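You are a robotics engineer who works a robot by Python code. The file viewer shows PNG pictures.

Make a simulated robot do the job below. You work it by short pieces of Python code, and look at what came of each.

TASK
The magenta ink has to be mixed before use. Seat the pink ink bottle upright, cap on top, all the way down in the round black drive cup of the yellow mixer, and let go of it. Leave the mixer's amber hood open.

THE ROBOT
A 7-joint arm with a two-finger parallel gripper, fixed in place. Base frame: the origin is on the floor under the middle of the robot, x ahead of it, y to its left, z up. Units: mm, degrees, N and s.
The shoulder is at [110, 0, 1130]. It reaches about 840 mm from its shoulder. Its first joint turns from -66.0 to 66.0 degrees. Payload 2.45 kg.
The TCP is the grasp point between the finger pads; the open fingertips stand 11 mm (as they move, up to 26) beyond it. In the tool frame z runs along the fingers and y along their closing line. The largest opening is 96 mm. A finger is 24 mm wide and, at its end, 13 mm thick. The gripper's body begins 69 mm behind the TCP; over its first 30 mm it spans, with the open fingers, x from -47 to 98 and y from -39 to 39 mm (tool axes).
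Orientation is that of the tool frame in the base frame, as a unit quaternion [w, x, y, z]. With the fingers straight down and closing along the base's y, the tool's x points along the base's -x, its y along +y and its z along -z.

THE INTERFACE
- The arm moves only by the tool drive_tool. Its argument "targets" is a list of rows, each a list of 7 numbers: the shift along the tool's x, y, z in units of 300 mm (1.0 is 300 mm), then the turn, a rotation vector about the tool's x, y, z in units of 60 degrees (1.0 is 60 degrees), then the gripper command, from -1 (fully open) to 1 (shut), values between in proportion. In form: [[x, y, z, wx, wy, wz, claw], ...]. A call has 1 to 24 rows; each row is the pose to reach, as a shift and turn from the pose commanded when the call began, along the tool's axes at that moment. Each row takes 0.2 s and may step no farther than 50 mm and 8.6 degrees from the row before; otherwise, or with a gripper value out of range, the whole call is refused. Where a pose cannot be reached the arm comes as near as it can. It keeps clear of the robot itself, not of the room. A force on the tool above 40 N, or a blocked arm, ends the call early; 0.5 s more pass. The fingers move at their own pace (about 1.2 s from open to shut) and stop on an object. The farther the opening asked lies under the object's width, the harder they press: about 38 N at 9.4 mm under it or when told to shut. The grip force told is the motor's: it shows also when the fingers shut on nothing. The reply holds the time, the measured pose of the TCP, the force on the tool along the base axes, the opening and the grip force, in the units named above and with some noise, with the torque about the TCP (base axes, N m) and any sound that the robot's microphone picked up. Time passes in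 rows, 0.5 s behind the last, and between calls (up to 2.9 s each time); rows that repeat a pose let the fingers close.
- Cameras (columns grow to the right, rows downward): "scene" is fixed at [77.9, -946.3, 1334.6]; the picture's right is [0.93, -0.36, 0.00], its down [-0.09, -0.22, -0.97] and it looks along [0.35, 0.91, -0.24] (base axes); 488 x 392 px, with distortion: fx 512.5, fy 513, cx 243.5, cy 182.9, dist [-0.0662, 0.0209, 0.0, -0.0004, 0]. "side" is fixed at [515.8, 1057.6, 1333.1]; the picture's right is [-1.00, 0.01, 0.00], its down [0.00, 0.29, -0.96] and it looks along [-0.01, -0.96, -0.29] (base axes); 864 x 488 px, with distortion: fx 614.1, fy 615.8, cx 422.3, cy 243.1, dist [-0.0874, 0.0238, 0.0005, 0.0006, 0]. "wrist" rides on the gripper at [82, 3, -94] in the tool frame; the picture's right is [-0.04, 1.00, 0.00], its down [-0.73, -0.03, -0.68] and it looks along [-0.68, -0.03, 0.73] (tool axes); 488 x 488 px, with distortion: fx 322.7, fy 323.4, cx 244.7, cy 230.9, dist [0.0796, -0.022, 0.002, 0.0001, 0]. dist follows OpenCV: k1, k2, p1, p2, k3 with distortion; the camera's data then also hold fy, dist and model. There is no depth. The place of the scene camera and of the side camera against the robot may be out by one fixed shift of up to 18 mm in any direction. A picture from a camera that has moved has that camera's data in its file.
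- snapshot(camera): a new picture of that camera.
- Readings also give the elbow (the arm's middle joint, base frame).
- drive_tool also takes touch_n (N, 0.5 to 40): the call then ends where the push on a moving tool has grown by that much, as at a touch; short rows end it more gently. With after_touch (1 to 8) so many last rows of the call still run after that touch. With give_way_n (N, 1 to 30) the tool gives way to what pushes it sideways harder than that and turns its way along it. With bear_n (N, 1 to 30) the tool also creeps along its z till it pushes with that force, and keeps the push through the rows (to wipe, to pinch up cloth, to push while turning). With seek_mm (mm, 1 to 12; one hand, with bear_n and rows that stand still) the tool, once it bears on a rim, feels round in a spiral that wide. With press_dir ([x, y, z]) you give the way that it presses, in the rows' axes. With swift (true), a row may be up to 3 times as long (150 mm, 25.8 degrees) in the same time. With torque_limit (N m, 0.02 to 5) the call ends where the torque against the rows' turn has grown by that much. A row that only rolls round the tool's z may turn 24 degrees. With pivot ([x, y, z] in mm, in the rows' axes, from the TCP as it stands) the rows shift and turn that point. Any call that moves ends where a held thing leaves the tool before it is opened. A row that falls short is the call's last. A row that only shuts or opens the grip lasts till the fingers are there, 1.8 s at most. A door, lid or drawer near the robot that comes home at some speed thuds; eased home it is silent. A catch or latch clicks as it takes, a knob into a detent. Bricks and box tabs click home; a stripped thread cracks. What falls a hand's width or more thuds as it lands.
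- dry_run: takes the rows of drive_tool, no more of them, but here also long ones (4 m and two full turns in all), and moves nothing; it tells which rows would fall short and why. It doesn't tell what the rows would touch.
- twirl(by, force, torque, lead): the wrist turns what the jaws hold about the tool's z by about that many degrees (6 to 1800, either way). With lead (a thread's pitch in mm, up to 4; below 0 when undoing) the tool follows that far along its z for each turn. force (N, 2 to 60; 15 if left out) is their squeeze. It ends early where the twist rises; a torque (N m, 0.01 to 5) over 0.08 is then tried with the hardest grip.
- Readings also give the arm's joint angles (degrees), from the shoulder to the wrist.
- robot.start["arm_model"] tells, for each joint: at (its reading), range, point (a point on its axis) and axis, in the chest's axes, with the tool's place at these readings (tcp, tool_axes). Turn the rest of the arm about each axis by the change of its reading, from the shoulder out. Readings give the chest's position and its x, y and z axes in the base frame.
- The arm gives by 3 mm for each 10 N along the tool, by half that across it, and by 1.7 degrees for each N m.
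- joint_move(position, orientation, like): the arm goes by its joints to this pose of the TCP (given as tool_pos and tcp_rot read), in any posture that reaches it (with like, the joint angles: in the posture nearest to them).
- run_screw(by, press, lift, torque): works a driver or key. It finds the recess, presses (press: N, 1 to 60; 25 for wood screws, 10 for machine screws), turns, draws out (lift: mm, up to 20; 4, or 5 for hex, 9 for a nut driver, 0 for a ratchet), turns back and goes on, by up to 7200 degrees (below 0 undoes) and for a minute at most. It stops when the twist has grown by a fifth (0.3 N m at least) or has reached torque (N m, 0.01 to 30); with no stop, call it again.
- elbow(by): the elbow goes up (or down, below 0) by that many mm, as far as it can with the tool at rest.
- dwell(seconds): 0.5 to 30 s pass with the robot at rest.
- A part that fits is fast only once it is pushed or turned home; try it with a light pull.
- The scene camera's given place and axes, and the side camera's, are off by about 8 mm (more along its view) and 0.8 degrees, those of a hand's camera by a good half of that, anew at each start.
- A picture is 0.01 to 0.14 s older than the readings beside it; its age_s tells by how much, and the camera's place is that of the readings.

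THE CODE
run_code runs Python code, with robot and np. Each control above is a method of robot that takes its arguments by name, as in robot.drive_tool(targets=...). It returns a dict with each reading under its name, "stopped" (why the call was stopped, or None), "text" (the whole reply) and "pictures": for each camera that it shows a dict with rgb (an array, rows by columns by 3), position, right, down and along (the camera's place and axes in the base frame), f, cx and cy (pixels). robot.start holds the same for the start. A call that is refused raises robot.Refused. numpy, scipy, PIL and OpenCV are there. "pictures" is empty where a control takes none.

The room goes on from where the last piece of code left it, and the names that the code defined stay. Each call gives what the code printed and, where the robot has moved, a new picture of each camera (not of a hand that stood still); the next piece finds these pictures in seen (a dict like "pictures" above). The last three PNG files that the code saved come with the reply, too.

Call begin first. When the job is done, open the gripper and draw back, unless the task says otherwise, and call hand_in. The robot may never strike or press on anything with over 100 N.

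Request:
begin()

```text
The code runs in /workdir/runs/start0.
t: 0.0
tool_pos: [297.5, -209.6, 1143.7]
tcp_rot: [0.0, 0.001, 1.0, 0.0]
force: [-0.2, 0.3, -0.5]
ft_torque: [0.01, 0.03, 0.0]
finger_gap: 95.9
grasp_force: 0.0
joint angles: [46.5, -5.5, -1.5, 118.9, -0.2, 66.7, -48.0]
elbow: [106.4, 3.5, 1452.1]
chest position: [109.9, 0.7, 1130.1]
chest axes: [[1.0, 0.0, 0.0], [0.0, 1.0, 0.0], [0.0, 0.0, 1.0]]
at 0 s; pictures: scene, wrist, side
```

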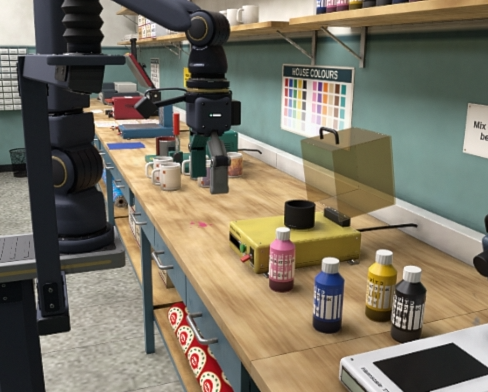

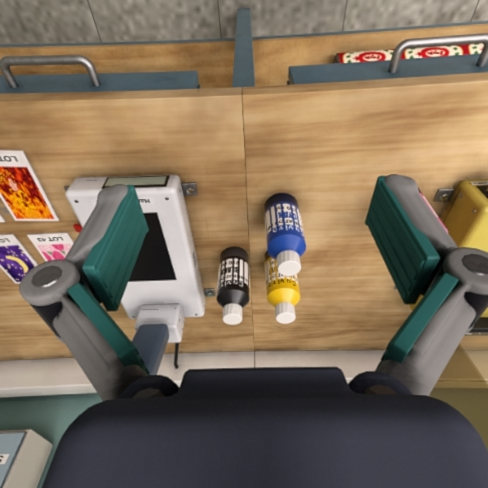

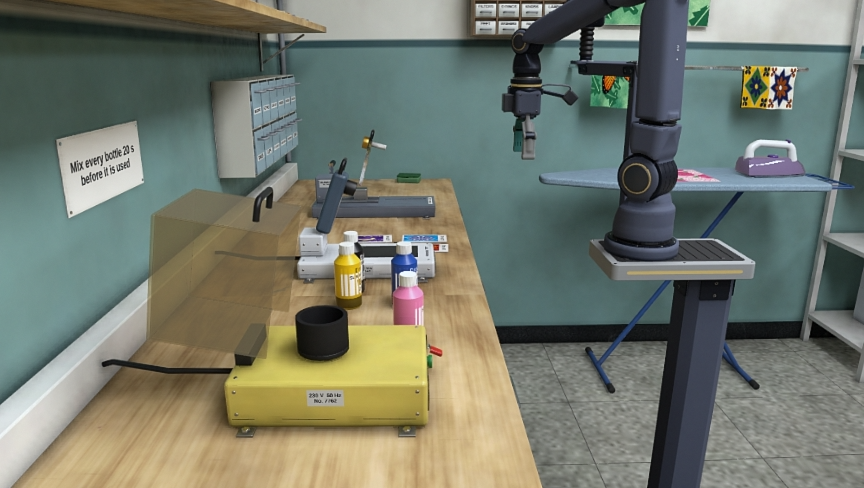

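```python
import cv2
from PIL import Image
s=robot.start
for k,v in s.items():
    if k!='pictures': print(k, v)
for c,p in s['pictures'].items():
    print(c,{k:v for k,v in p.items() if k!='rgb'})
def crop(p,x0,y0,x1,y1,sc,name):
    im=Image.fromarray(p['rgb']).crop((x0,y0,x1,y1)).resize(((x1-x0)*sc,(y1-y0)*sc),Image.BICUBIC); im.save(name)
crop(s['pictures']['scene'],210,110,450,350,4,'a.png')
crop(s['pictures']['side'],200,200,480,450,4,'b.png')
```

```text
stopped None
text t: 0.0
tool_pos: [297.5, -209.6, 1143.7]
tcp_rot: [0.0, 0.001, 1.0, 0.0]
force: [-0.2, 0.3, -0.5]
ft_torque: [0.01, 0.03, 0.0]
finger_gap: 95.9
grasp_force: 0.0
joint angles: [46.5, -5.5, -1.5, 118.9, -0.2, 66.7, -48.0]
elbow: [106.4, 3.5, 1452.1]
chest position: [109.9, 0.7, 1130.1]
chest axes: [[1.0, 0.0, 0.0], [0.0, 1.0, 0.0], [0.0, 0.0, 1.0]]
t 0.0
tool_pos [297.5, -209.6, 1143.7]
tcp_rot [0.0, 0.001, 1.0, 0.0]
force [-0.2, 0.3, -0.5]
ft_torque [0.01, 0.03, 0.0]
finger_gap 95.9
grasp_force 0.0
joint angles [46.5, -5.5, -1.5, 118.9, -0.2, 66.7, -48.0]
elbow [106.4, 3.5, 1452.1]
chest position [109.9, 0.7, 1130.1]
chest axes [[1.0, 0.0, 0.0], [0.0, 1.0, 0.0], [0.0, 0.0, 1.0]]
arm_model {'at': [46.54, -5.51, -1.54, 118.86, -0.17, 66.65, -48.0], 'range': [[-64.0, 64.0], [-84.0, 118.0], [-147.0, 147.0], [2.0, 147.0], [-164.0, 164.0], [-115.0, 115.0], [-172.0, 172.0]], 'point': [[0.0, 0.0, -116.0], [0.0, 0.0, 0.0], [-6.4, 6.7, 96.3], [-2.8, 1.9, 323.6], [63.0, -71.3, 311.4], [187.3, -209.4, 231.2], [187.3, -209.4, 166.2]], 'axis': [[0.0, 0.0, -1.0], [0.7258, 0.6879, 0.0], [-0.0661, 0.0697, 0.9954], [0.7439, 0.6682, 0.0026], [0.6143, -0.6824, -0.3963], [0.7432, 0.6691, -0.0001], [0.0, -0.0001, -1.0]], 'slides': [False, False, False, False, False, False, False], 'tcp': [187.3, -209.4, 14.6], 'tool_axes':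 [[-1.0, 0.0001, 0.0], [0.0001, 1.0, -0.0001], [0.0, -0.0001, -1.0]]}
scene {'position': array([  77.9, -946.3, 1334.6]), 'right': array([ 0.9329, -0.3602,  0.    ]), 'down': array([-0.0858, -0.2223, -0.9712]), 'along': array([ 0.3498,  0.906 , -0.2383]), 'f': 512.5, 'cx': 243.5, 'cy': 182.9, 'fy': 513.0, 'dist': array([-0.0662,  0.0209,  0.    , -0.0004,  0.    ]), 'model': 'radial', 'age_s': 0.085}
wrist {'position': array([ 215.6, -206. , 1237.7]), 'right': array([3.970e-02, 9.992e-01, 5.000e-04]), 'down': array([ 0.733 , -0.0295,  0.6796]), 'along': array([ 0.6791, -0.0266, -0.7336]), 'f': 322.7, 'cx': 244.7, 'cy': 230.9, 'fy': 323.4, 'dist': array([ 0.0796, -0.022 ,  0.002 ,  0.0001,  0.    ]), 'model': 'radial', 'age_s': 0.028}
side {'position': array([ 515.8, 1057.6, 1333.1]), 'right': array([-0.9999,  0.0118,  0.    ]), 'down': array([ 0.0034,  0.2917, -0.9565]), 'along': array([-0.0113, -0.9564, -0.2917]), 'f': 614.1, 'cx': 422.3, 'cy': 243.1, 'fy': 615.8, 'dist': array([-0.0874,  0.0238,  0.0005,  0.0006,  0.    ]), 'model': 'radial', 'age_s': 0.062}
at 0 s; pictures: a.png, b.png
```

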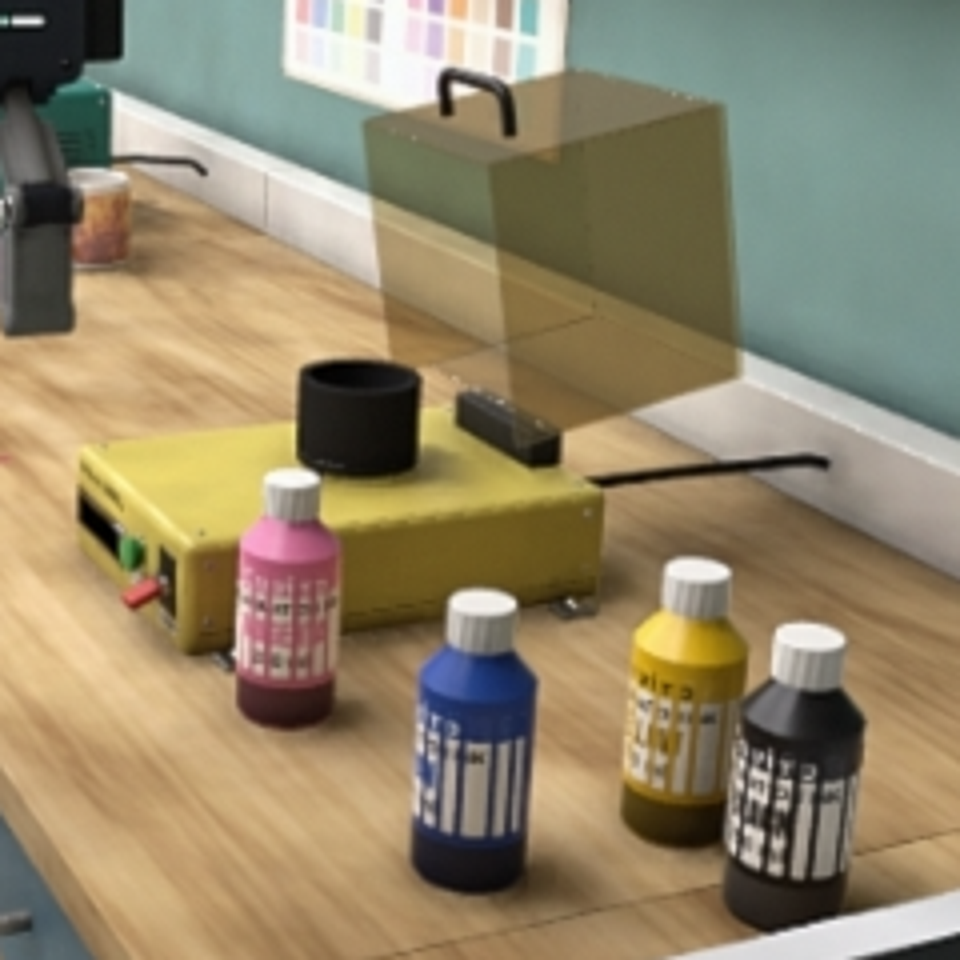

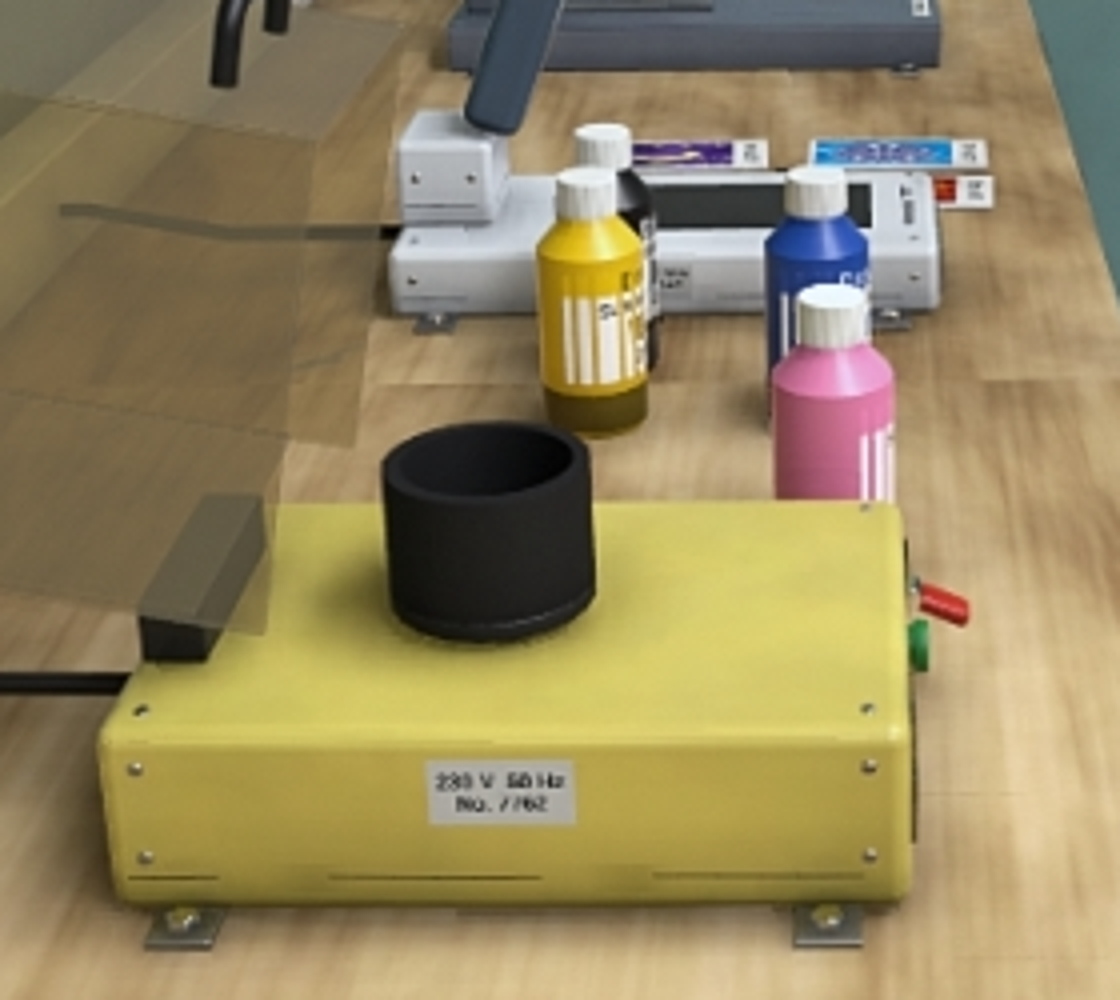

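```python
from scipy.spatial.transform import Rotation as Rot
def K(p): return np.array([[p['f'],0,p['cx']],[0,p.get('fy',p['f']),p['cy']],[0,0,1.]])
def RC(p): return np.array([p['right'],p['down'],p['along']])
def ray(p,u,v):
    n=cv2.undistortPoints(np.array([[[u,v]]],float),K(p),np.array(p['dist'],float))[0,0]
    d=RC(p).T@np.array([n[0],n[1],1]); return np.array(p['position'],float),d/np.linalg.norm(d)
def proj(p,P):
    P=np.atleast_2d(P).astype(float); c=(P-p['position'])@RC(p).T
    return cv2.projectPoints(c,np.zeros(3),np.zeros(3),K(p),np.array(p['dist'],float))[0][:,0]
def tri(rs):
    A=np.zeros((3,3));b=np.zeros(3)
    for o,d in rs:
        M=np.eye(3)-np.outer(d,d);A+=M;b+=M@o
    P=np.linalg.solve(A,b)
    return P,[round(float(np.linalg.norm(np.cross(P-o,d))),1) for o,d in rs]
def onz(p,u,v,z):
    o,d=ray(p,u,v); return o+d*(z-o[2])/d[2]
P0=s['pictures']
sc=lambda x,y:ray(P0['scene'],210+x/4-.5,110+y/4-.5)
sd=lambda x,y:ray(P0['side'],200+x/4-.5,200+y/4-.5)
print('pink',tri([sc(292,480),sd(833,297)]))
print('cup',tri([sc(360,376),sd(487,461)]))
print('blue',tri([sc(483,602),sd(816,176)]),tri([sc(483,602),sd(816,176),ray(P0['wrist'],289,267)]))
print('yellow',tri([sc(697,570),sd(586,178)]),tri([sc(697,570),sd(586,178),ray(P0['wrist'],285.5,316)]))
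print('black',tri([sc(810,637),sd(603,132)]),tri([sc(810,637),sd(603,132),ray(P0['wrist'],232,318)]))
print('red lever',tri([sc(130,598),sd(965,612)]))
print('hood corner',tri([sc(493,165),sd(400,20)]))
```

```text
pink (array([535.73916628,  19.1614602 , 963.68336062]), [7.5, 7.5])
cup (array([666.13793493, 191.92354642, 961.45378542]), [8.4, 8.4])
blue (array([ 545.88107932, -169.9191989 ,  962.64857313]), [6.9, 6.9]) (array([ 545.50127715, -163.49839909,  960.69218129]), [9.9, 5.1, 5.7])
yellow (array([ 665.44590611, -172.81025163,  961.69621145]), [6.7, 6.7]) (array([ 665.28654243, -164.31203144,  959.08611761]), [10.8, 5.1, 7.6])
black (array([ 664.74736024, -259.37847378,  961.49314202]), [6.1, 6.1]) (array([ 665.78430635, -249.33439567,  958.93380929]), [10.2, 5.9, 7.4])
red lever (array([481.29523213, 129.07963348, 862.00909736]), [7.9, 7.9])
hood corner (array([ 705.07852682,   98.01961507, 1112.36611497]), [7.4, 7.4])
at 0 s; pictures: none, as the robot has not moved
```

```python
def q2R(q): return Rot.from_quat([q[1],q[2],q[3],q[0]]).as_matrix()
RD=np.array([[-1,0,0],[0,1,0],[0,0,-1.]])
def Rt(tilt,yaw=0): return Rot.from_euler('z',yaw,degrees=True).as_matrix()@Rot.from_euler('y',-tilt,degrees=True).as_matrix()@RD
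st={'p':np.array(s['tool_pos']),'R':q2R(s['tcp_rot']),'g':-1.0}
def rows_to(p,R,g,step=30,astep=6,hold=1):
    dp=st['R'].T@(np.array(p,float)-st['p']); rv=np.degrees(Rot.from_matrix(st['R'].T@R).as_rotvec())
    n=int(max(1,np.ceil(np.linalg.norm(dp)/step),np.ceil(np.linalg.norm(rv)/astep)))
    rows=[list(dp*(i/n)/300)+list(rv*(i/n)/60)+[g] for i in range(1,n+1)]
    rows+= [rows[-1]]*hold
    return [[float(x) for x in r] for r in rows]
def show(r):
    print({k:r.get(k) for k in ['t','tool_pos','tcp_rot','force','ft_torque','finger_gap','grasp_force','stopped']})
def go(p=None,R=None,g=None,step=30,astep=6,hold=1,**kw):
    p=st['p'] if p is None else np.array(p,float); R=st['R'] if R is None else R; g=st['g'] if g is None else g
    rows=rows_to(p,R,g,step,astep,hold); assert len(rows)<=24,len(rows)
    r=robot.drive_tool(targets=rows,**kw)
    st['g']=g
    if r['stopped'] or np.linalg.norm(np.array(r['tool_pos'])-p)>6:
        print(r['text']); st['p']=np.array(r['tool_pos']); st['R']=q2R(r['tcp_rot'])
    else:
        st['p']=p; st['R']=R; show(r)
    return r
print(Rt(30))
print(robot.dry_run(targets=rows_to([430,60,1140],Rt(0),-1))['text'])
r=go([430,60,1140],Rt(0))
print(r['text'])
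```

```text
[[-0.8660254  0.         0.5      ]
 [ 0.         1.         0.       ]
 [-0.5        0.        -0.8660254]]
every row is in reach
{'t': 2.8, 'tool_pos': [428.7, 62.6, 1139.8], 'tcp_rot': [-0.001, 0.001, 1.0, -0.001], 'force': [0.4, 0.5, 0.8], 'ft_torque': [0.01, 0.01, 0.01], 'finger_gap': 95.9, 'grasp_force': 0.1, 'stopped': None}
t: 2.8
tool_pos: [428.7, 62.6, 1139.8]
tcp_rot: [-0.001, 0.001, 1.0, -0.001]
force: [0.4, 0.5, 0.8]
ft_torque: [0.01, 0.01, 0.01]
finger_gap: 95.9
grasp_force: 0.1
joint angles: [19.8, 2.9, 32.1, 111.3, -1.8, 66.3, 13.0]
elbow: [153.1, -1.6, 1452.0]
joints allow a turn about the tool's z of: [160.0, -180.0]
chest position: [109.9, 0.7, 1130.1]
chest axes: [[1.0, 0.0, 0.0], [0.0, 1.0, 0.0], [0.0, 0.0, 1.0]]
at 3 s; pictures: scene, wrist, side
```

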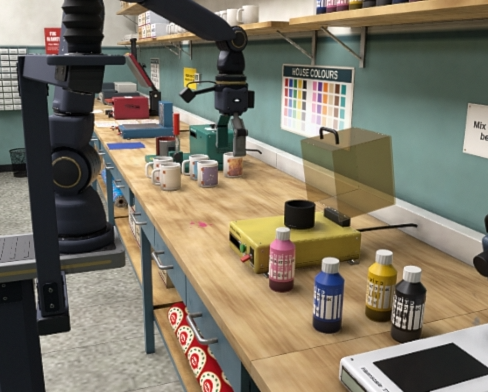

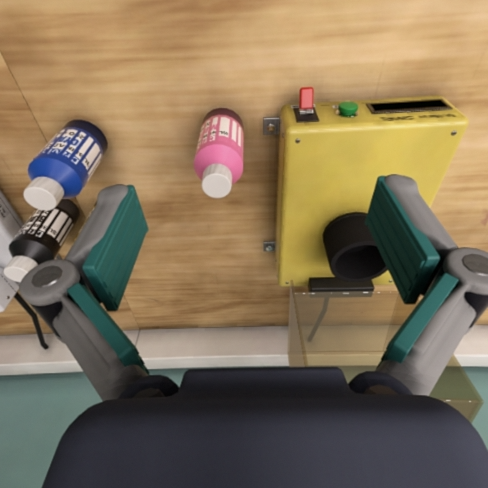

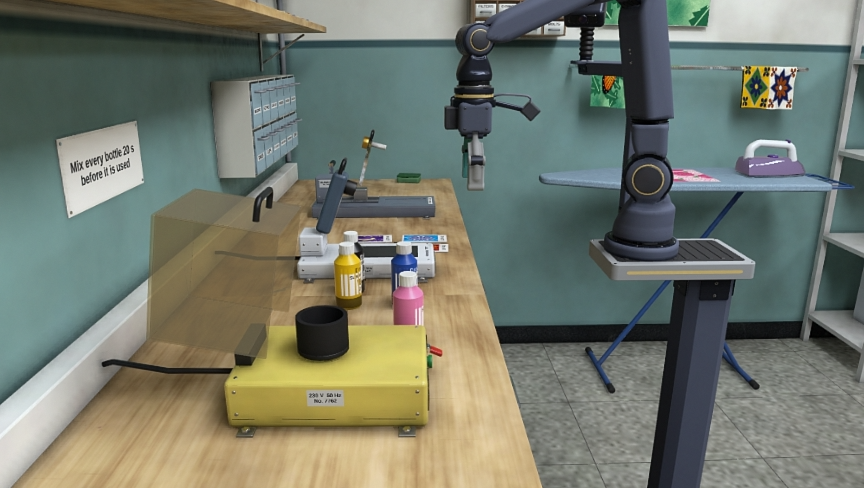

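```python
V={'w1':seen['wrist'],'w0':P0['wrist']}
S={1:dict(seen)}
r=go([520,185,1120],Rt(0),hold=2)
V['w2']=robot.snapshot(camera='wrist')['pictures']['wrist']
crop(V['w2'],130,100,370,340,4,'a.png')
crop(V['w1'],170,80,410,320,4,'b.png')
print({k:v for k,v in V['w2'].items() if k!='rgb'})
```

```text
{'t': 4.5, 'tool_pos': [518.9, 187.4, 1119.1], 'tcp_rot': [-0.001, 0.001, 1.0, -0.001], 'force': [-1.1, -0.4, -0.4], 'ft_torque': [-0.04, 0.0, 0.02], 'finger_gap': 95.9, 'grasp_force': 0.0, 'stopped': None}
{'position': array([ 439.3,  190.5, 1212.3]), 'right': array([ 0.0406,  0.9992, -0.0032]), 'down': array([ 0.7352, -0.0277,  0.6773]), 'along': array([ 0.6767, -0.0297, -0.7358]), 'f': 322.7, 'cx': 244.7, 'cy': 230.9, 'fy': 323.4, 'dist': array([ 0.0796, -0.022 ,  0.002 ,  0.0001,  0.    ]), 'model': 'radial', 'age_s': 0.026}
at 5 s; pictures: scene, wrist, side, a.png, b.png
```

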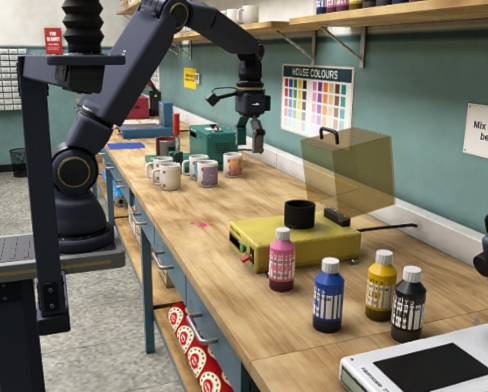

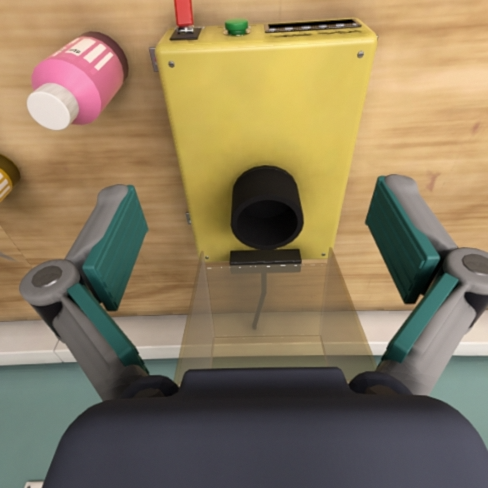

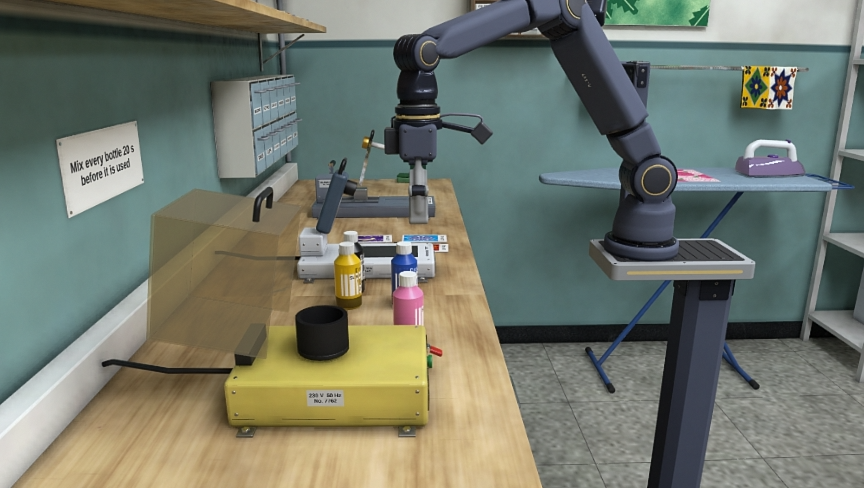

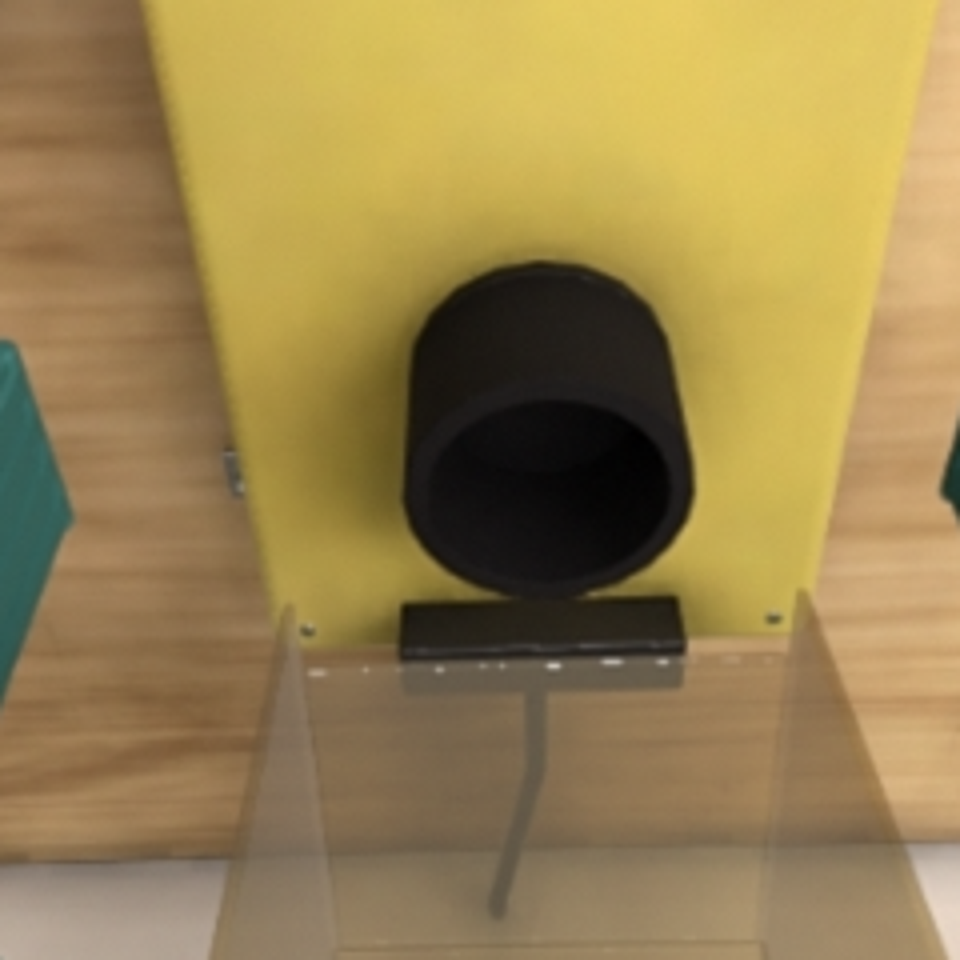

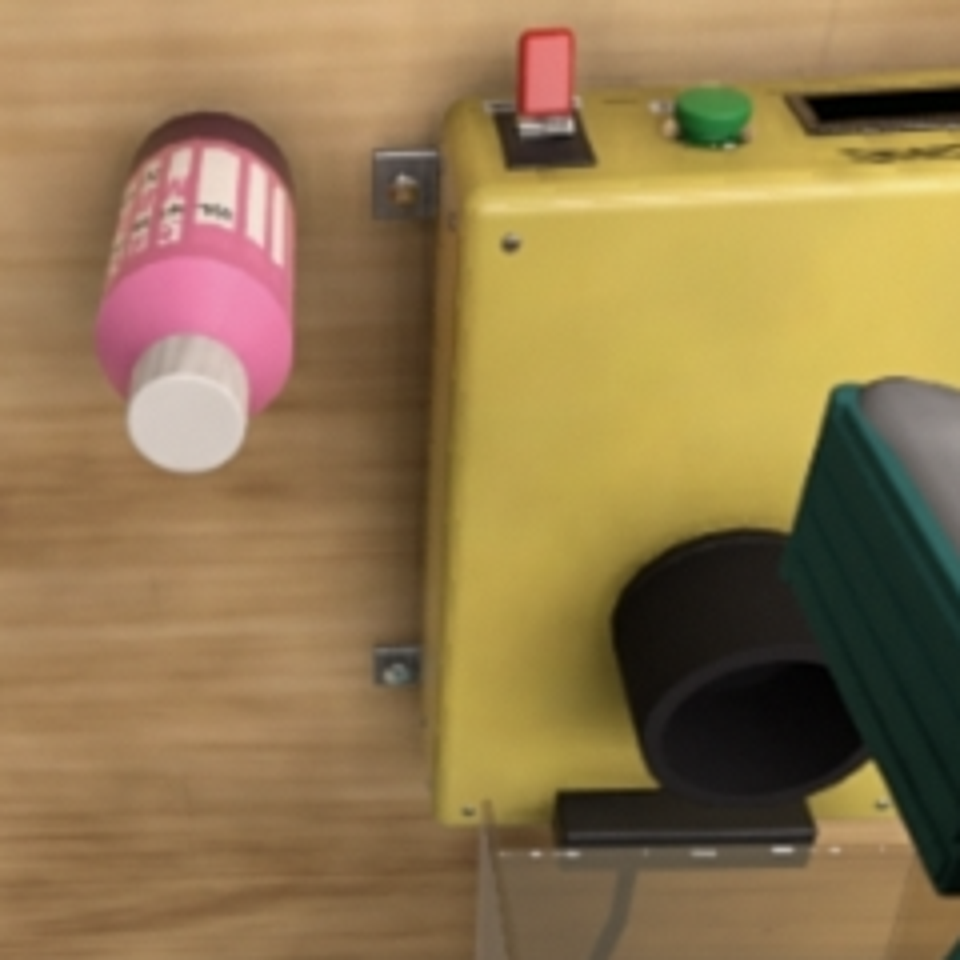

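```python
def snap(name):
    r=robot.snapshot(camera='wrist'); V[name]=r['pictures']['wrist']; return r
r=go([500,70,1100],Rt(0,35),hold=2); snap('w3')
r=go([500,150,1100],Rt(0,-35),hold=2); snap('w4')
crop(V['w3'],0,0,488,400,2,'a.png');crop(V['w4'],0,0,488,400,2,'b.png')
```

```text
{'t': 6.2, 'tool_pos': [496.3, 71.2, 1099.1], 'tcp_rot': [0.001, -0.301, 0.954, 0.002], 'force': [-0.9, 0.3, 0.2], 'ft_torque': [0.03, 0.02, -0.03], 'finger_gap': 95.9, 'grasp_force': 0.1, 'stopped': None}
{'t': 9.1, 'tool_pos': [499.2, 150.8, 1100.2], 'tcp_rot': [0.0, 0.3, 0.954, -0.001], 'force': [0.5, 0.5, -0.3], 'ft_torque': [-0.01, 0.0, -0.01], 'finger_gap': 95.9, 'grasp_force': 0.0, 'stopped': None}
at 9 s; pictures: scene, wrist, side, a.png, b.png
```

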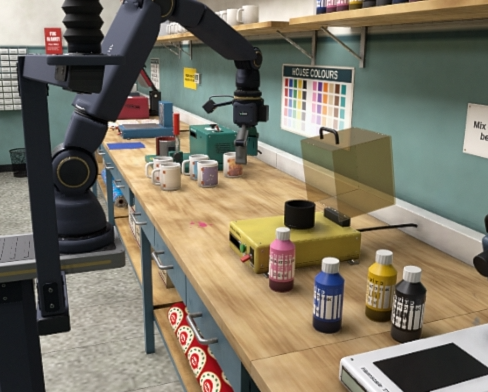

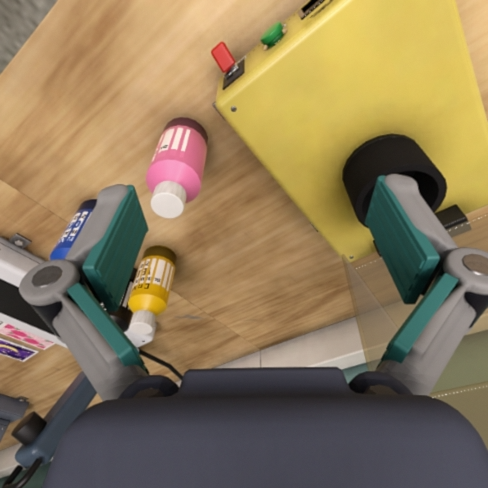

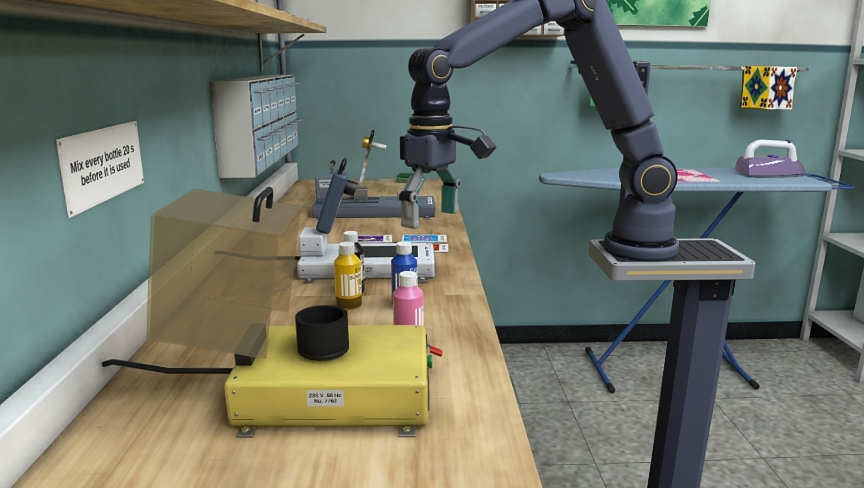

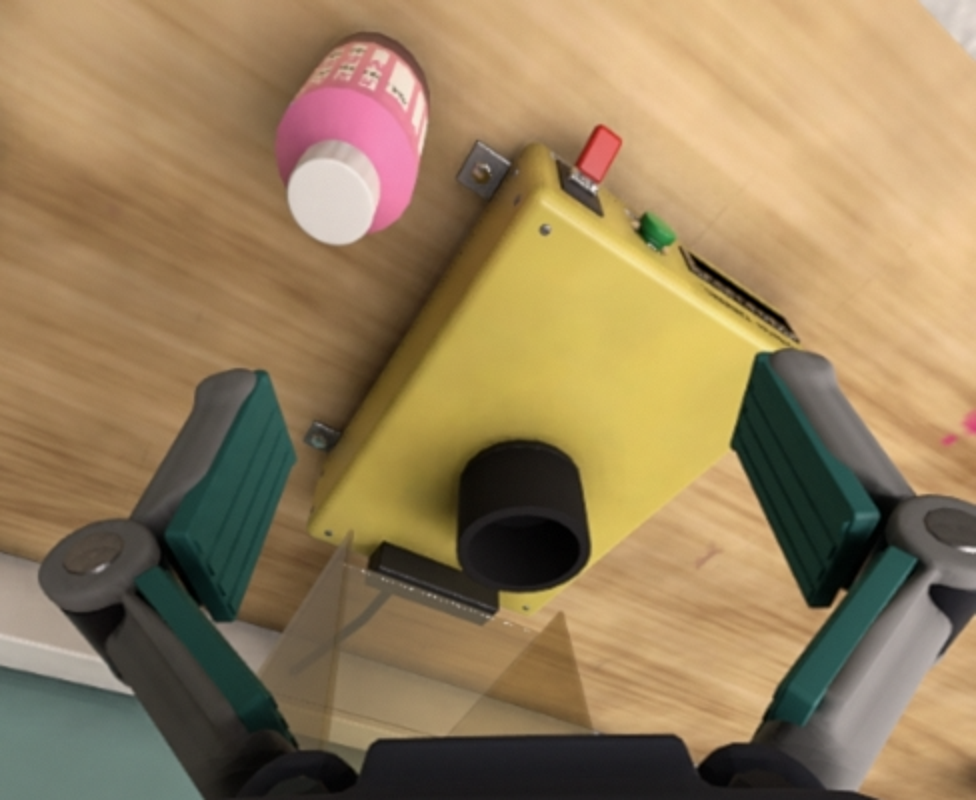

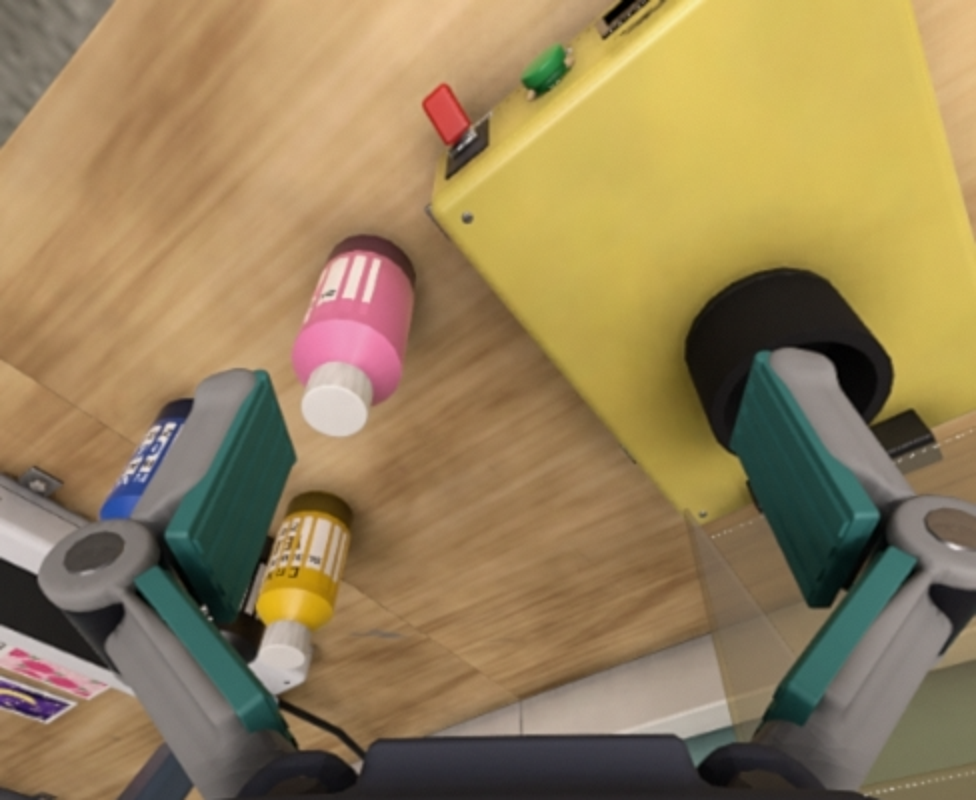

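```python
from scipy.optimize import least_squares
c1=lambda x,y:(170+x/4-.5,80+y/4-.5); c2=lambda x,y:(130+x/4-.5,100+y/4-.5); h=lambda x,y:(x/2-.5,y/2-.5)
obs={
 'cap':{'w1':c1(187,423),'w2':(48,110),'w3':h(331,201),'w4':h(334,410)},
 'sA':{'w1':c1(511,243),'w2':(171,64),'w3':h(545,230),'w4':h(467,218)},
 'sB':{'w1':(453,133),'w2':(360,54)},
 'sC':{'w1':c1(468,811),'w2':c2(308,630),'w3':h(328,533),'w4':h(703,514)},
 'sD':{'w1':c1(882,804),'w2':c2(773,618),'w3':h(526,607)},
 'foot':{'w1':c1(403,190),'w3':h(482,174)},
 'cup':{'w2':c2(548,492),'w3':h(524,547)},
 'hoodL':{'w1':c1(487,800),'w2':c2(291,603),'w3':h(351,531),'w4':h(686,510)},
 'hoodR':{'w2':c2(804,589),'w3':h(561,611)},
}
for n,o in obs.items(): print(n,tri([ray(V[k],*uv) for k,uv in o.items()]))
def adj(p,x):
    q=dict(p); R=RC(p); q['position']=p['position']+R.T@x[:3]
    R2=Rot.from_rotvec(np.radians(x[3:6])).as_matrix()@R
    q['right'],q['down'],q['along']=R2; return q
names=list(obs)
X0=np.r_[np.zeros(6),np.concatenate([tri([ray(V[k],*uv) for k,uv in obs[n].items()])[0] for n in names])]
def res(x):
    out=list(x[:3]/3)+list(x[3:6]/0.4)
    for i,n in enumerate(names):
        for k,uv in obs[n].items(): out+=list((proj(adj(V[k],x),x[6+3*i:9+3*i])[0]-uv)/0.8)
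    return np.array(out)
f=least_squares(res,X0); print(f.x[:6].round(2),np.sqrt(np.mean(f.fun**2)))
cov=np.linalg.inv(f.jac.T@f.jac); sg=np.sqrt(np.diag(cov)); print(sg[:6].round(2))
for i,n in enumerate(names): print(n,f.x[6+3*i:9+3*i].round(1),sg[6+3*i:9+3*i].round(1))
cal=f.x[:6]
```

```text
cap (array([540.48712466,  28.17497004, 953.02547759]), [0.4, 1.2, 2.4, 1.5])
sA (array([526.01396256, 118.10683103, 891.59237182]), [0.3, 1.6, 2.3, 1.9])
sB (array([527.50095104, 288.49272334, 888.46738388]), [0.2, 0.2])
sC (array([784.63456052, 118.33066588, 890.20292811]), [0.2, 1.3, 1.3, 1.6])
sD (array([784.97235398, 288.23864708, 888.72753051]), [0.7, 1.0, 1.6])
foot (array([536.52040893,  90.50414118, 831.85567643]), [0.3, 0.3])
cup (array([670.56823817, 204.29387407, 945.22504863]), [2.1, 2.1])
hoodL (array([739.29161761, 120.59157725, 920.8111064 ]), [0.1, 1.7, 1.3, 2.1])
hoodR (array([741.51795317, 288.2632272 , 916.76375588]), [1.0, 1.0])
[-2.5  -1.64 -1.36 -0.23  0.22 -0.04] 0.387485120174158
[1.29 2.29 2.4  0.26 0.19 0.18]
cap [538.6  23.7 949.4] [0.7 0.7 3.3]
sA [524.4 114.7 886.3] [0.7 0.6 3.6]
sB [524.7 285.5 886.1] [1.5 1.6 4.7]
sC [787.1 114.  883.7] [2.8 1.1 4.5]
sD [787.5 285.7 882.7] [4.  2.1 5.2]
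foot [539.7  87.8 816.2] [2.7 1.2 8.2]
cup [671.1 200.6 941.4] [2.  1.1 4. ]
hoodL [741.  116.5 915.1] [2.2 0.9 4. ]
hoodR [743.6 285.5 911.5] [3.3 1.9 4.8]
at 9 s; pictures: none, as the robot has not moved
```

```python
for p in ([560,200,1060],[671,200,980],[671,200,1060],[538,24,905]):
    print(p,robot.dry_run(targets=rows_to(p,Rt(30),-1))['text'])
r=go([560,198,1070],Rt(30),hold=2); snap('w5'); print(r['text'])
crop(V['w5'],120,0,380,300,4,'a.png')
```

```text
[560, 200, 1060] every row is in reach
[671, 200, 980] every row is in reach
[671, 200, 1060] every row is in reach
[538, 24, 905] every row is in reach
{'t': 11.2, 'tool_pos': [558.8, 198.0, 1068.8], 'tcp_rot': [0.259, 0.0, 0.966, 0.001], 'force': [-0.8, -0.6, -0.1], 'ft_torque': [0.01, -0.01, -0.02], 'finger_gap': 95.9, 'grasp_force': 0.0, 'stopped': None}
t: 11.2
tool_pos: [558.8, 198.0, 1068.8]
tcp_rot: [0.259, 0.0, 0.966, 0.001]
force: [-0.8, -0.6, -0.1]
mean force: [0.41, -0.01, -0.62]
ft_torque: [0.01, -0.01, -0.02]
finger_gap: 95.9
grasp_force: 0.0
joint angles: [-10.9, 22.9, 23.8, 107.1, -47.1, 33.6, 67.0]
elbow: [256.6, 39.5, 1416.5]
joints allow a turn about the tool's z of: [150.0, -250.0]
chest position: [109.9, 0.7, 1130.1]
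chest axes: [[1.0, 0.0, 0.0], [0.0, 1.0, 0.0], [0.0, 0.0, 1.0]]
at 11 s; pictures: scene, wrist, side, a.png
```

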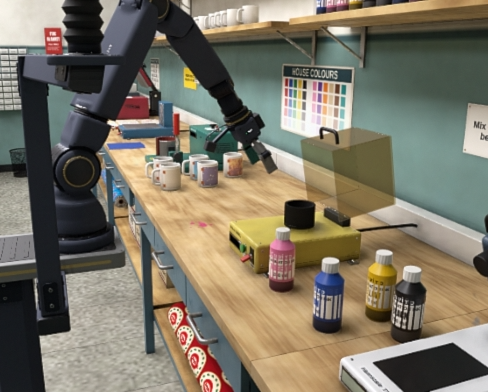

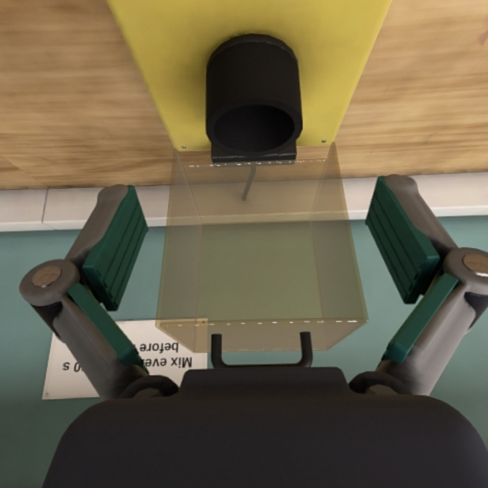

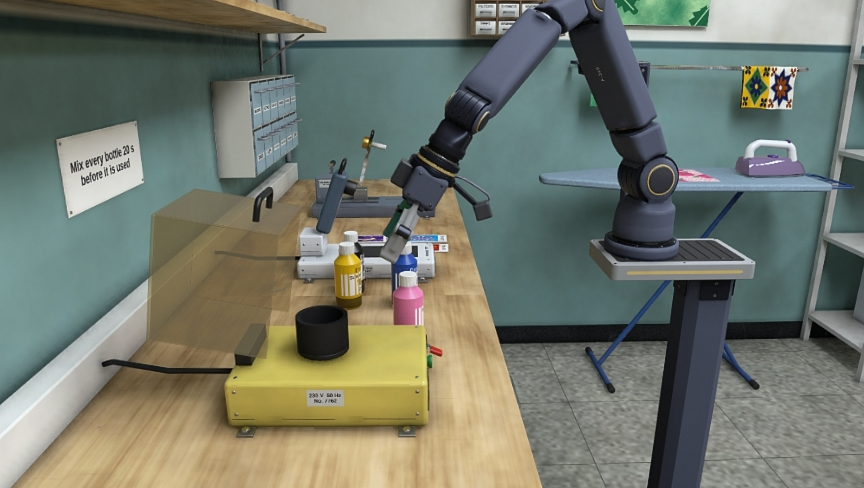

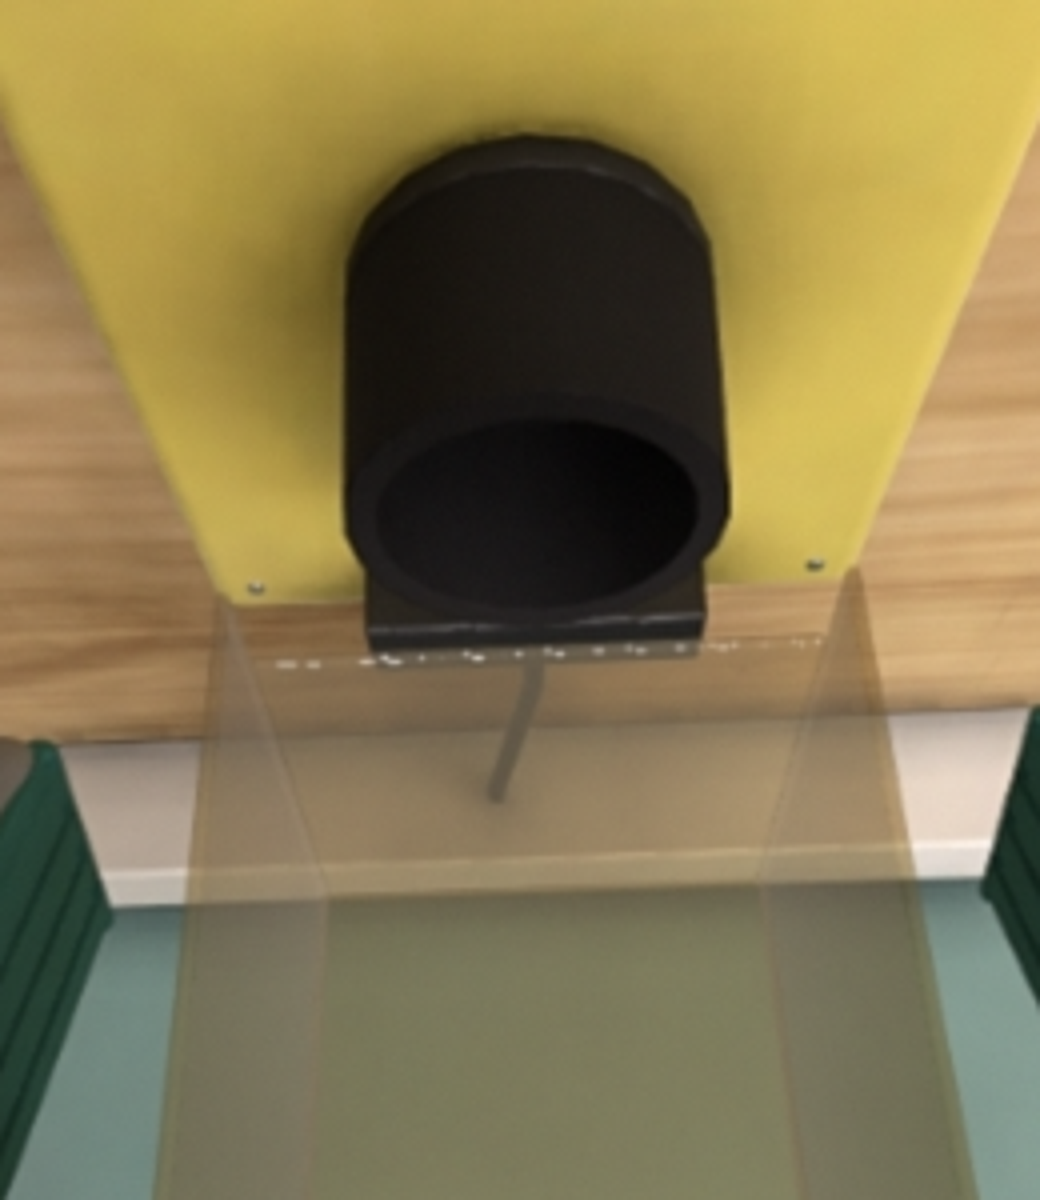

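```python
r=go([470,24,1070],Rt(30),hold=0)
r=go([470,24,990],Rt(30),hold=2); snap('w6'); print(r['text'])
crop(V['w6'],120,0,380,300,4,'a.png')
```

```text
{'t': 13.1, 'tool_pos': [469.0, 24.6, 1072.1], 'tcp_rot': [0.26, 0.0, 0.966, 0.0], 'force': [-0.4, 0.0, 0.8], 'ft_torque': [0.03, 0.01, 0.01], 'finger_gap': 95.9, 'grasp_force': 0.1, 'stopped': None}
{'t': 14.8, 'tool_pos': [469.1, 25.1, 991.5], 'tcp_rot': [0.257, -0.002, 0.966, 0.002], 'force': [-0.1, 0.1, 0.2], 'ft_torque': [0.0, 0.01, -0.01], 'finger_gap': 95.9, 'grasp_force': 0.1, 'stopped': None}
t: 14.8
tool_pos: [469.1, 25.1, 991.5]
tcp_rot: [0.257, -0.002, 0.966, 0.002]
force: [-0.1, 0.1, 0.2]
mean force: [0.06, -0.06, -0.55]
ft_torque: [0.0, 0.01, -0.01]
finger_gap: 95.9
grasp_force: 0.1
joint angles: [-43.2, 17.3, -41.1, 141.6, -59.4, -9.5, 67.5]
elbow: [204.5, 65.8, 1433.3]
joints allow a turn about the tool's z of: [250.0, -260.0]
chest position: [109.9, 0.7, 1130.1]
chest axes: [[1.0, 0.0, 0.0], [0.0, 1.0, 0.0], [0.0, 0.0, 1.0]]
at 15 s; pictures: scene, wrist, side, a.png
```

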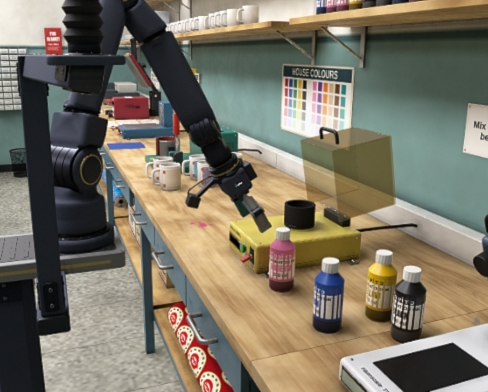

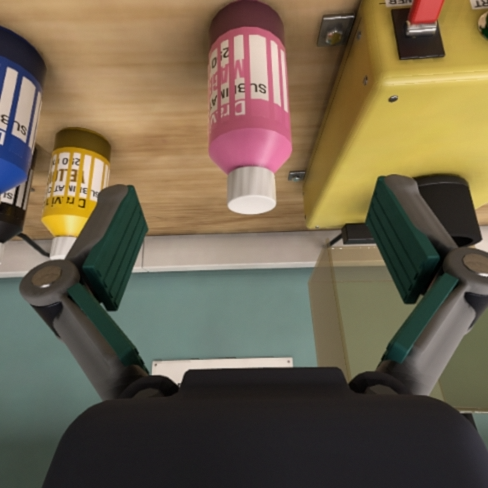

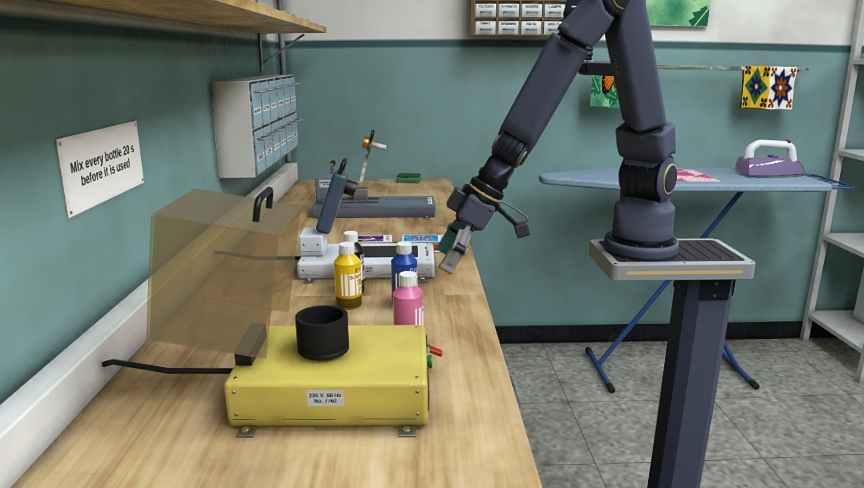

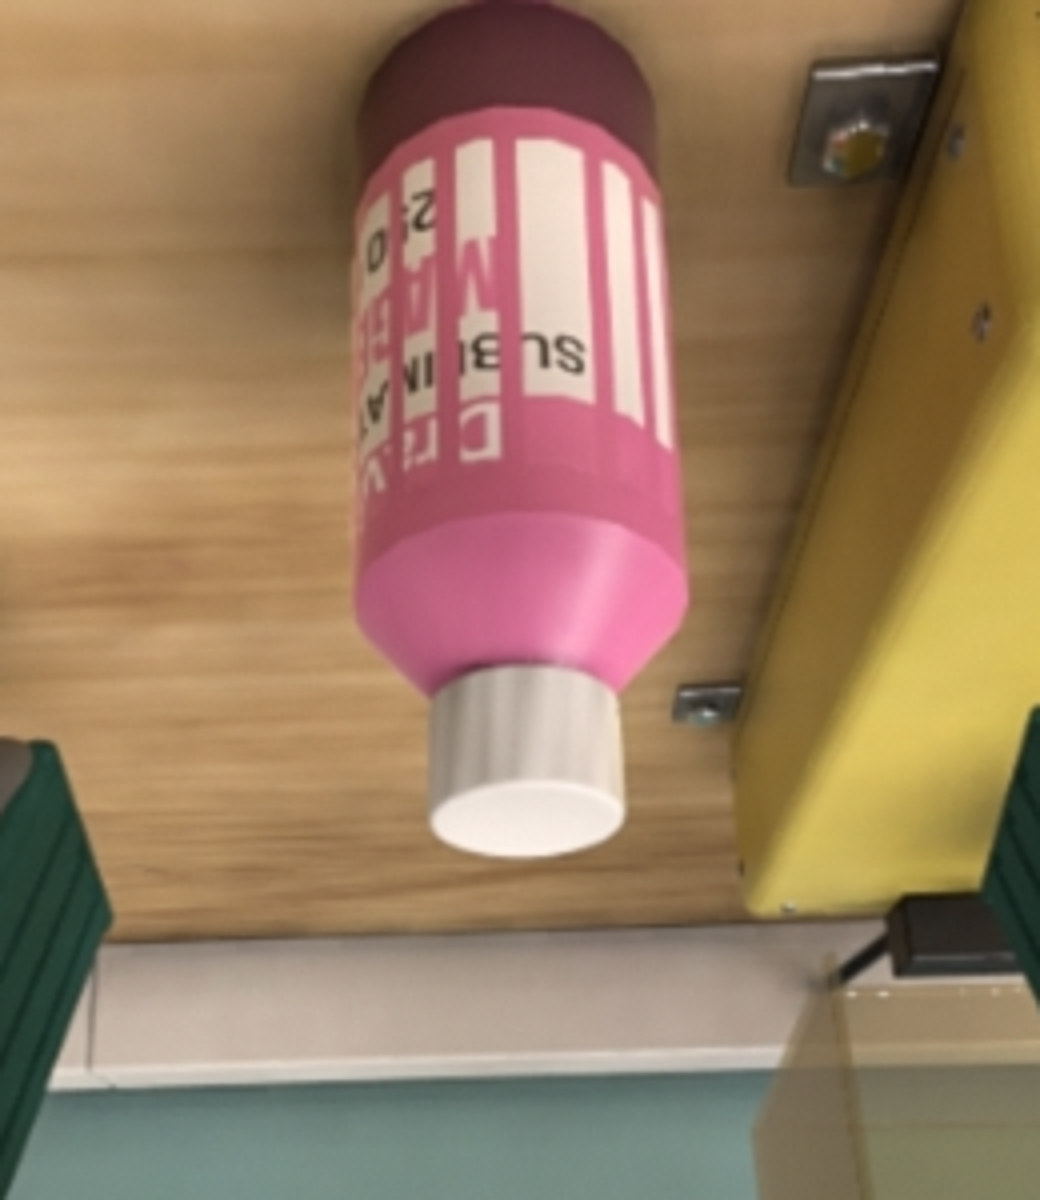

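```python
c5=lambda x,y:(120+x/4-.5,y/4-.5)
obs['cap']['w6']=c5(527,818); obs['sA']['w6']=(393,98.3); obs['sC']['w6']=c5(789,907); obs['foot']['w6']=c5(857,150)
obs['sC']['w5']=c5(256,588); obs['sD']['w5']=c5(815,565); obs['hoodL']['w5']=c5(222,594); obs['hoodR']['w5']=c5(854,567); obs['hoodL']['w6']=c5(830,953)
del obs['cup']
names=list(obs)
X0=np.r_[np.zeros(6),np.concatenate([tri([ray(V[k],*uv) for k,uv in obs[n].items()])[0] for n in names])]
f=least_squares(res,X0); print(f.x[:6].round(2),np.sqrt(np.mean(f.fun**2)))
cov=np.linalg.inv(f.jac.T@f.jac); sg=np.sqrt(np.diag(cov)); print(sg[:6].round(2))
for i,n in enumerate(names): print(n,f.x[6+3*i:9+3*i].round(1),sg[6+3*i:9+3*i].round(1))
cal=f.x[:6]; W={k:adj(v,cal) for k,v in V.items()}
cap=f.x[6:9]
# cup inner rim fit
pts={'w5':[c5(*a) for a in [(378,517),(698,507),(537,418),(540,609)]],'w2':[c2(*a) for a in [(427,493),(669,486),(549,401),(548,584)]],'w3':[h(*a) for a in [(468,546),(579,548),(524,517),(524,580)]],'w1':[c1(*a) for a in [(660,735),(790,660),(740,788)]]}
def rc(x): return [np.linalg.norm(onz(W[k],*uv,x[2])[:2]-x[:2])-x[3] for k in pts for uv in pts[k]]
g=least_squares(rc,[671,200,943,30]); print('cup inner',g.x.round(1),np.round(g.fun,1)); cup=g.x
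# heights along near side of the bottle
def hz(p,uv,xy,r):
    o,d=ray(p,*uv); D=np.linalg.norm(xy-o[:2])-r; return o[2]+d[2]*D/np.linalg.norm(d[:2])
p=W['w6']
for nm,a,b in [('body',(356,600),(689,590)),('cap',(431,820),(625,814))]:
    o,d1=ray(p,*c5(*a));o,d2=ray(p,*c5(*b)); a1=np.arctan2(d1[1],d1[0]);a2=np.arctan2(d2[1],d2[0]); D=np.linalg.norm(cap[:2]-o[:2])
    print(nm,2*D*np.sin((a2-a1)/2), 'y',o[1]+D*np.sin((a1+a2)/2))
print('shoulder',hz(p,c5(520,512),cap[:2],26),'bottom',hz(p,c5(508,-2),cap[:2],26),'capbottom',hz(p,c5(525,664),cap[:2],15))
print('cup base',hz(W['w5'],c5(530,134),cup[:2],37.5),hz(W['w5'],c5(530,165),cup[:2],37.5))
for uv in [(155.5,320),(367,320.5)]:
    o,d=ray(W['w5'],*uv); yy=115 if uv[0]<200 else 286; print('hood top',o+d*(yy-o[1])/d[1])
```

```text
[-3.5   0.26 -4.17  0.08  0.06 -0.07] 0.43857461285893007
[1.   1.76 0.84 0.19 0.14 0.12]
cap [539.1  24.1 954.4] [0.6 0.6 1.3]
sA [524.7 114.8 892.7] [0.6 0.6 1.4]
sB [525.3 284.9 891.9] [1.4 1.6 3.6]
sC [784.8 114.6 892.1] [1.7 0.8 1.5]
sD [785.3 284.7 891.5] [3.2 1.4 2.5]
foot [538.7  87.6 827.3] [1.3 0.7 1.9]
hoodL [739.8 116.7 922. ] [1.3 0.7 1.4]
hoodR [741.1 283.8 920.4] [2.7 1.3 2.1]
cup inner [670.5 199.6 950.5  32.1] [ 0.3  1.1 -0.8  2.4  0.2  1.4 -0.1  2.4  0.3  1.1 -1.7 -5.1  0.7 -0.1
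 -2.3]
body 54.92569613927966 y 24.608001074984436
cap 30.620591662719452 y 24.458177185015522
shoulder 916.8087750573501 bottom 820.1621677221941 capbottom 935.5493783945193
cup base 893.0424332016148 900.1964970434049
hood top [ 710.29643881  115.         1098.70773777]
hood top [ 715.04058488  286.         1102.61611998]
at 15 s; pictures: none, as the robot has not moved
```

```python
def circ(c,r,n=48):
    a=np.linspace(0,2*np.pi,n,endpoint=False); return np.c_[c[0]+r*np.cos(a),c[1]+r*np.sin(a),np.full(n,c[2])]
def tile(p,center,half,scale,cs,gam=0.45):
    u,v=proj(p,center)[0]; x0=int(u-half);y0=int(v-half)
    im=np.array(Image.fromarray(p['rgb']).crop((x0,y0,x0+2*half,y0+2*half)).resize((2*half*scale,)*2,Image.BICUBIC))
    im=(255*(im/255.)**gam).astype(np.uint8)
    for c,r,col in cs:
        for a,b in proj(p,circ(c,r)): cv2.circle(im,(int((a-x0+.5)*scale),int((b-y0+.5)*scale)),1,col,-1)
    return im,(x0,y0)
cs=[(cup[:3],31,(255,0,0)),(cup[:3],37.5,(0,255,0)),([cup[0],cup[1],893],37.5,(0,200,255))]
T=[tile(W[k],[cup[0],cup[1],930],65,5,cs) for k in ['w1','w2','w3','w5']]
print([t[1] for t in T])
Image.fromarray(np.vstack([np.hstack([T[0][0],T[1][0]]),np.hstack([T[2][0],T[3][0]])])).save('a.png')
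```

```text
[(291, 185), (200, 146), (195, 197), (187, 43)]
at 15 s; pictures: a.png
```

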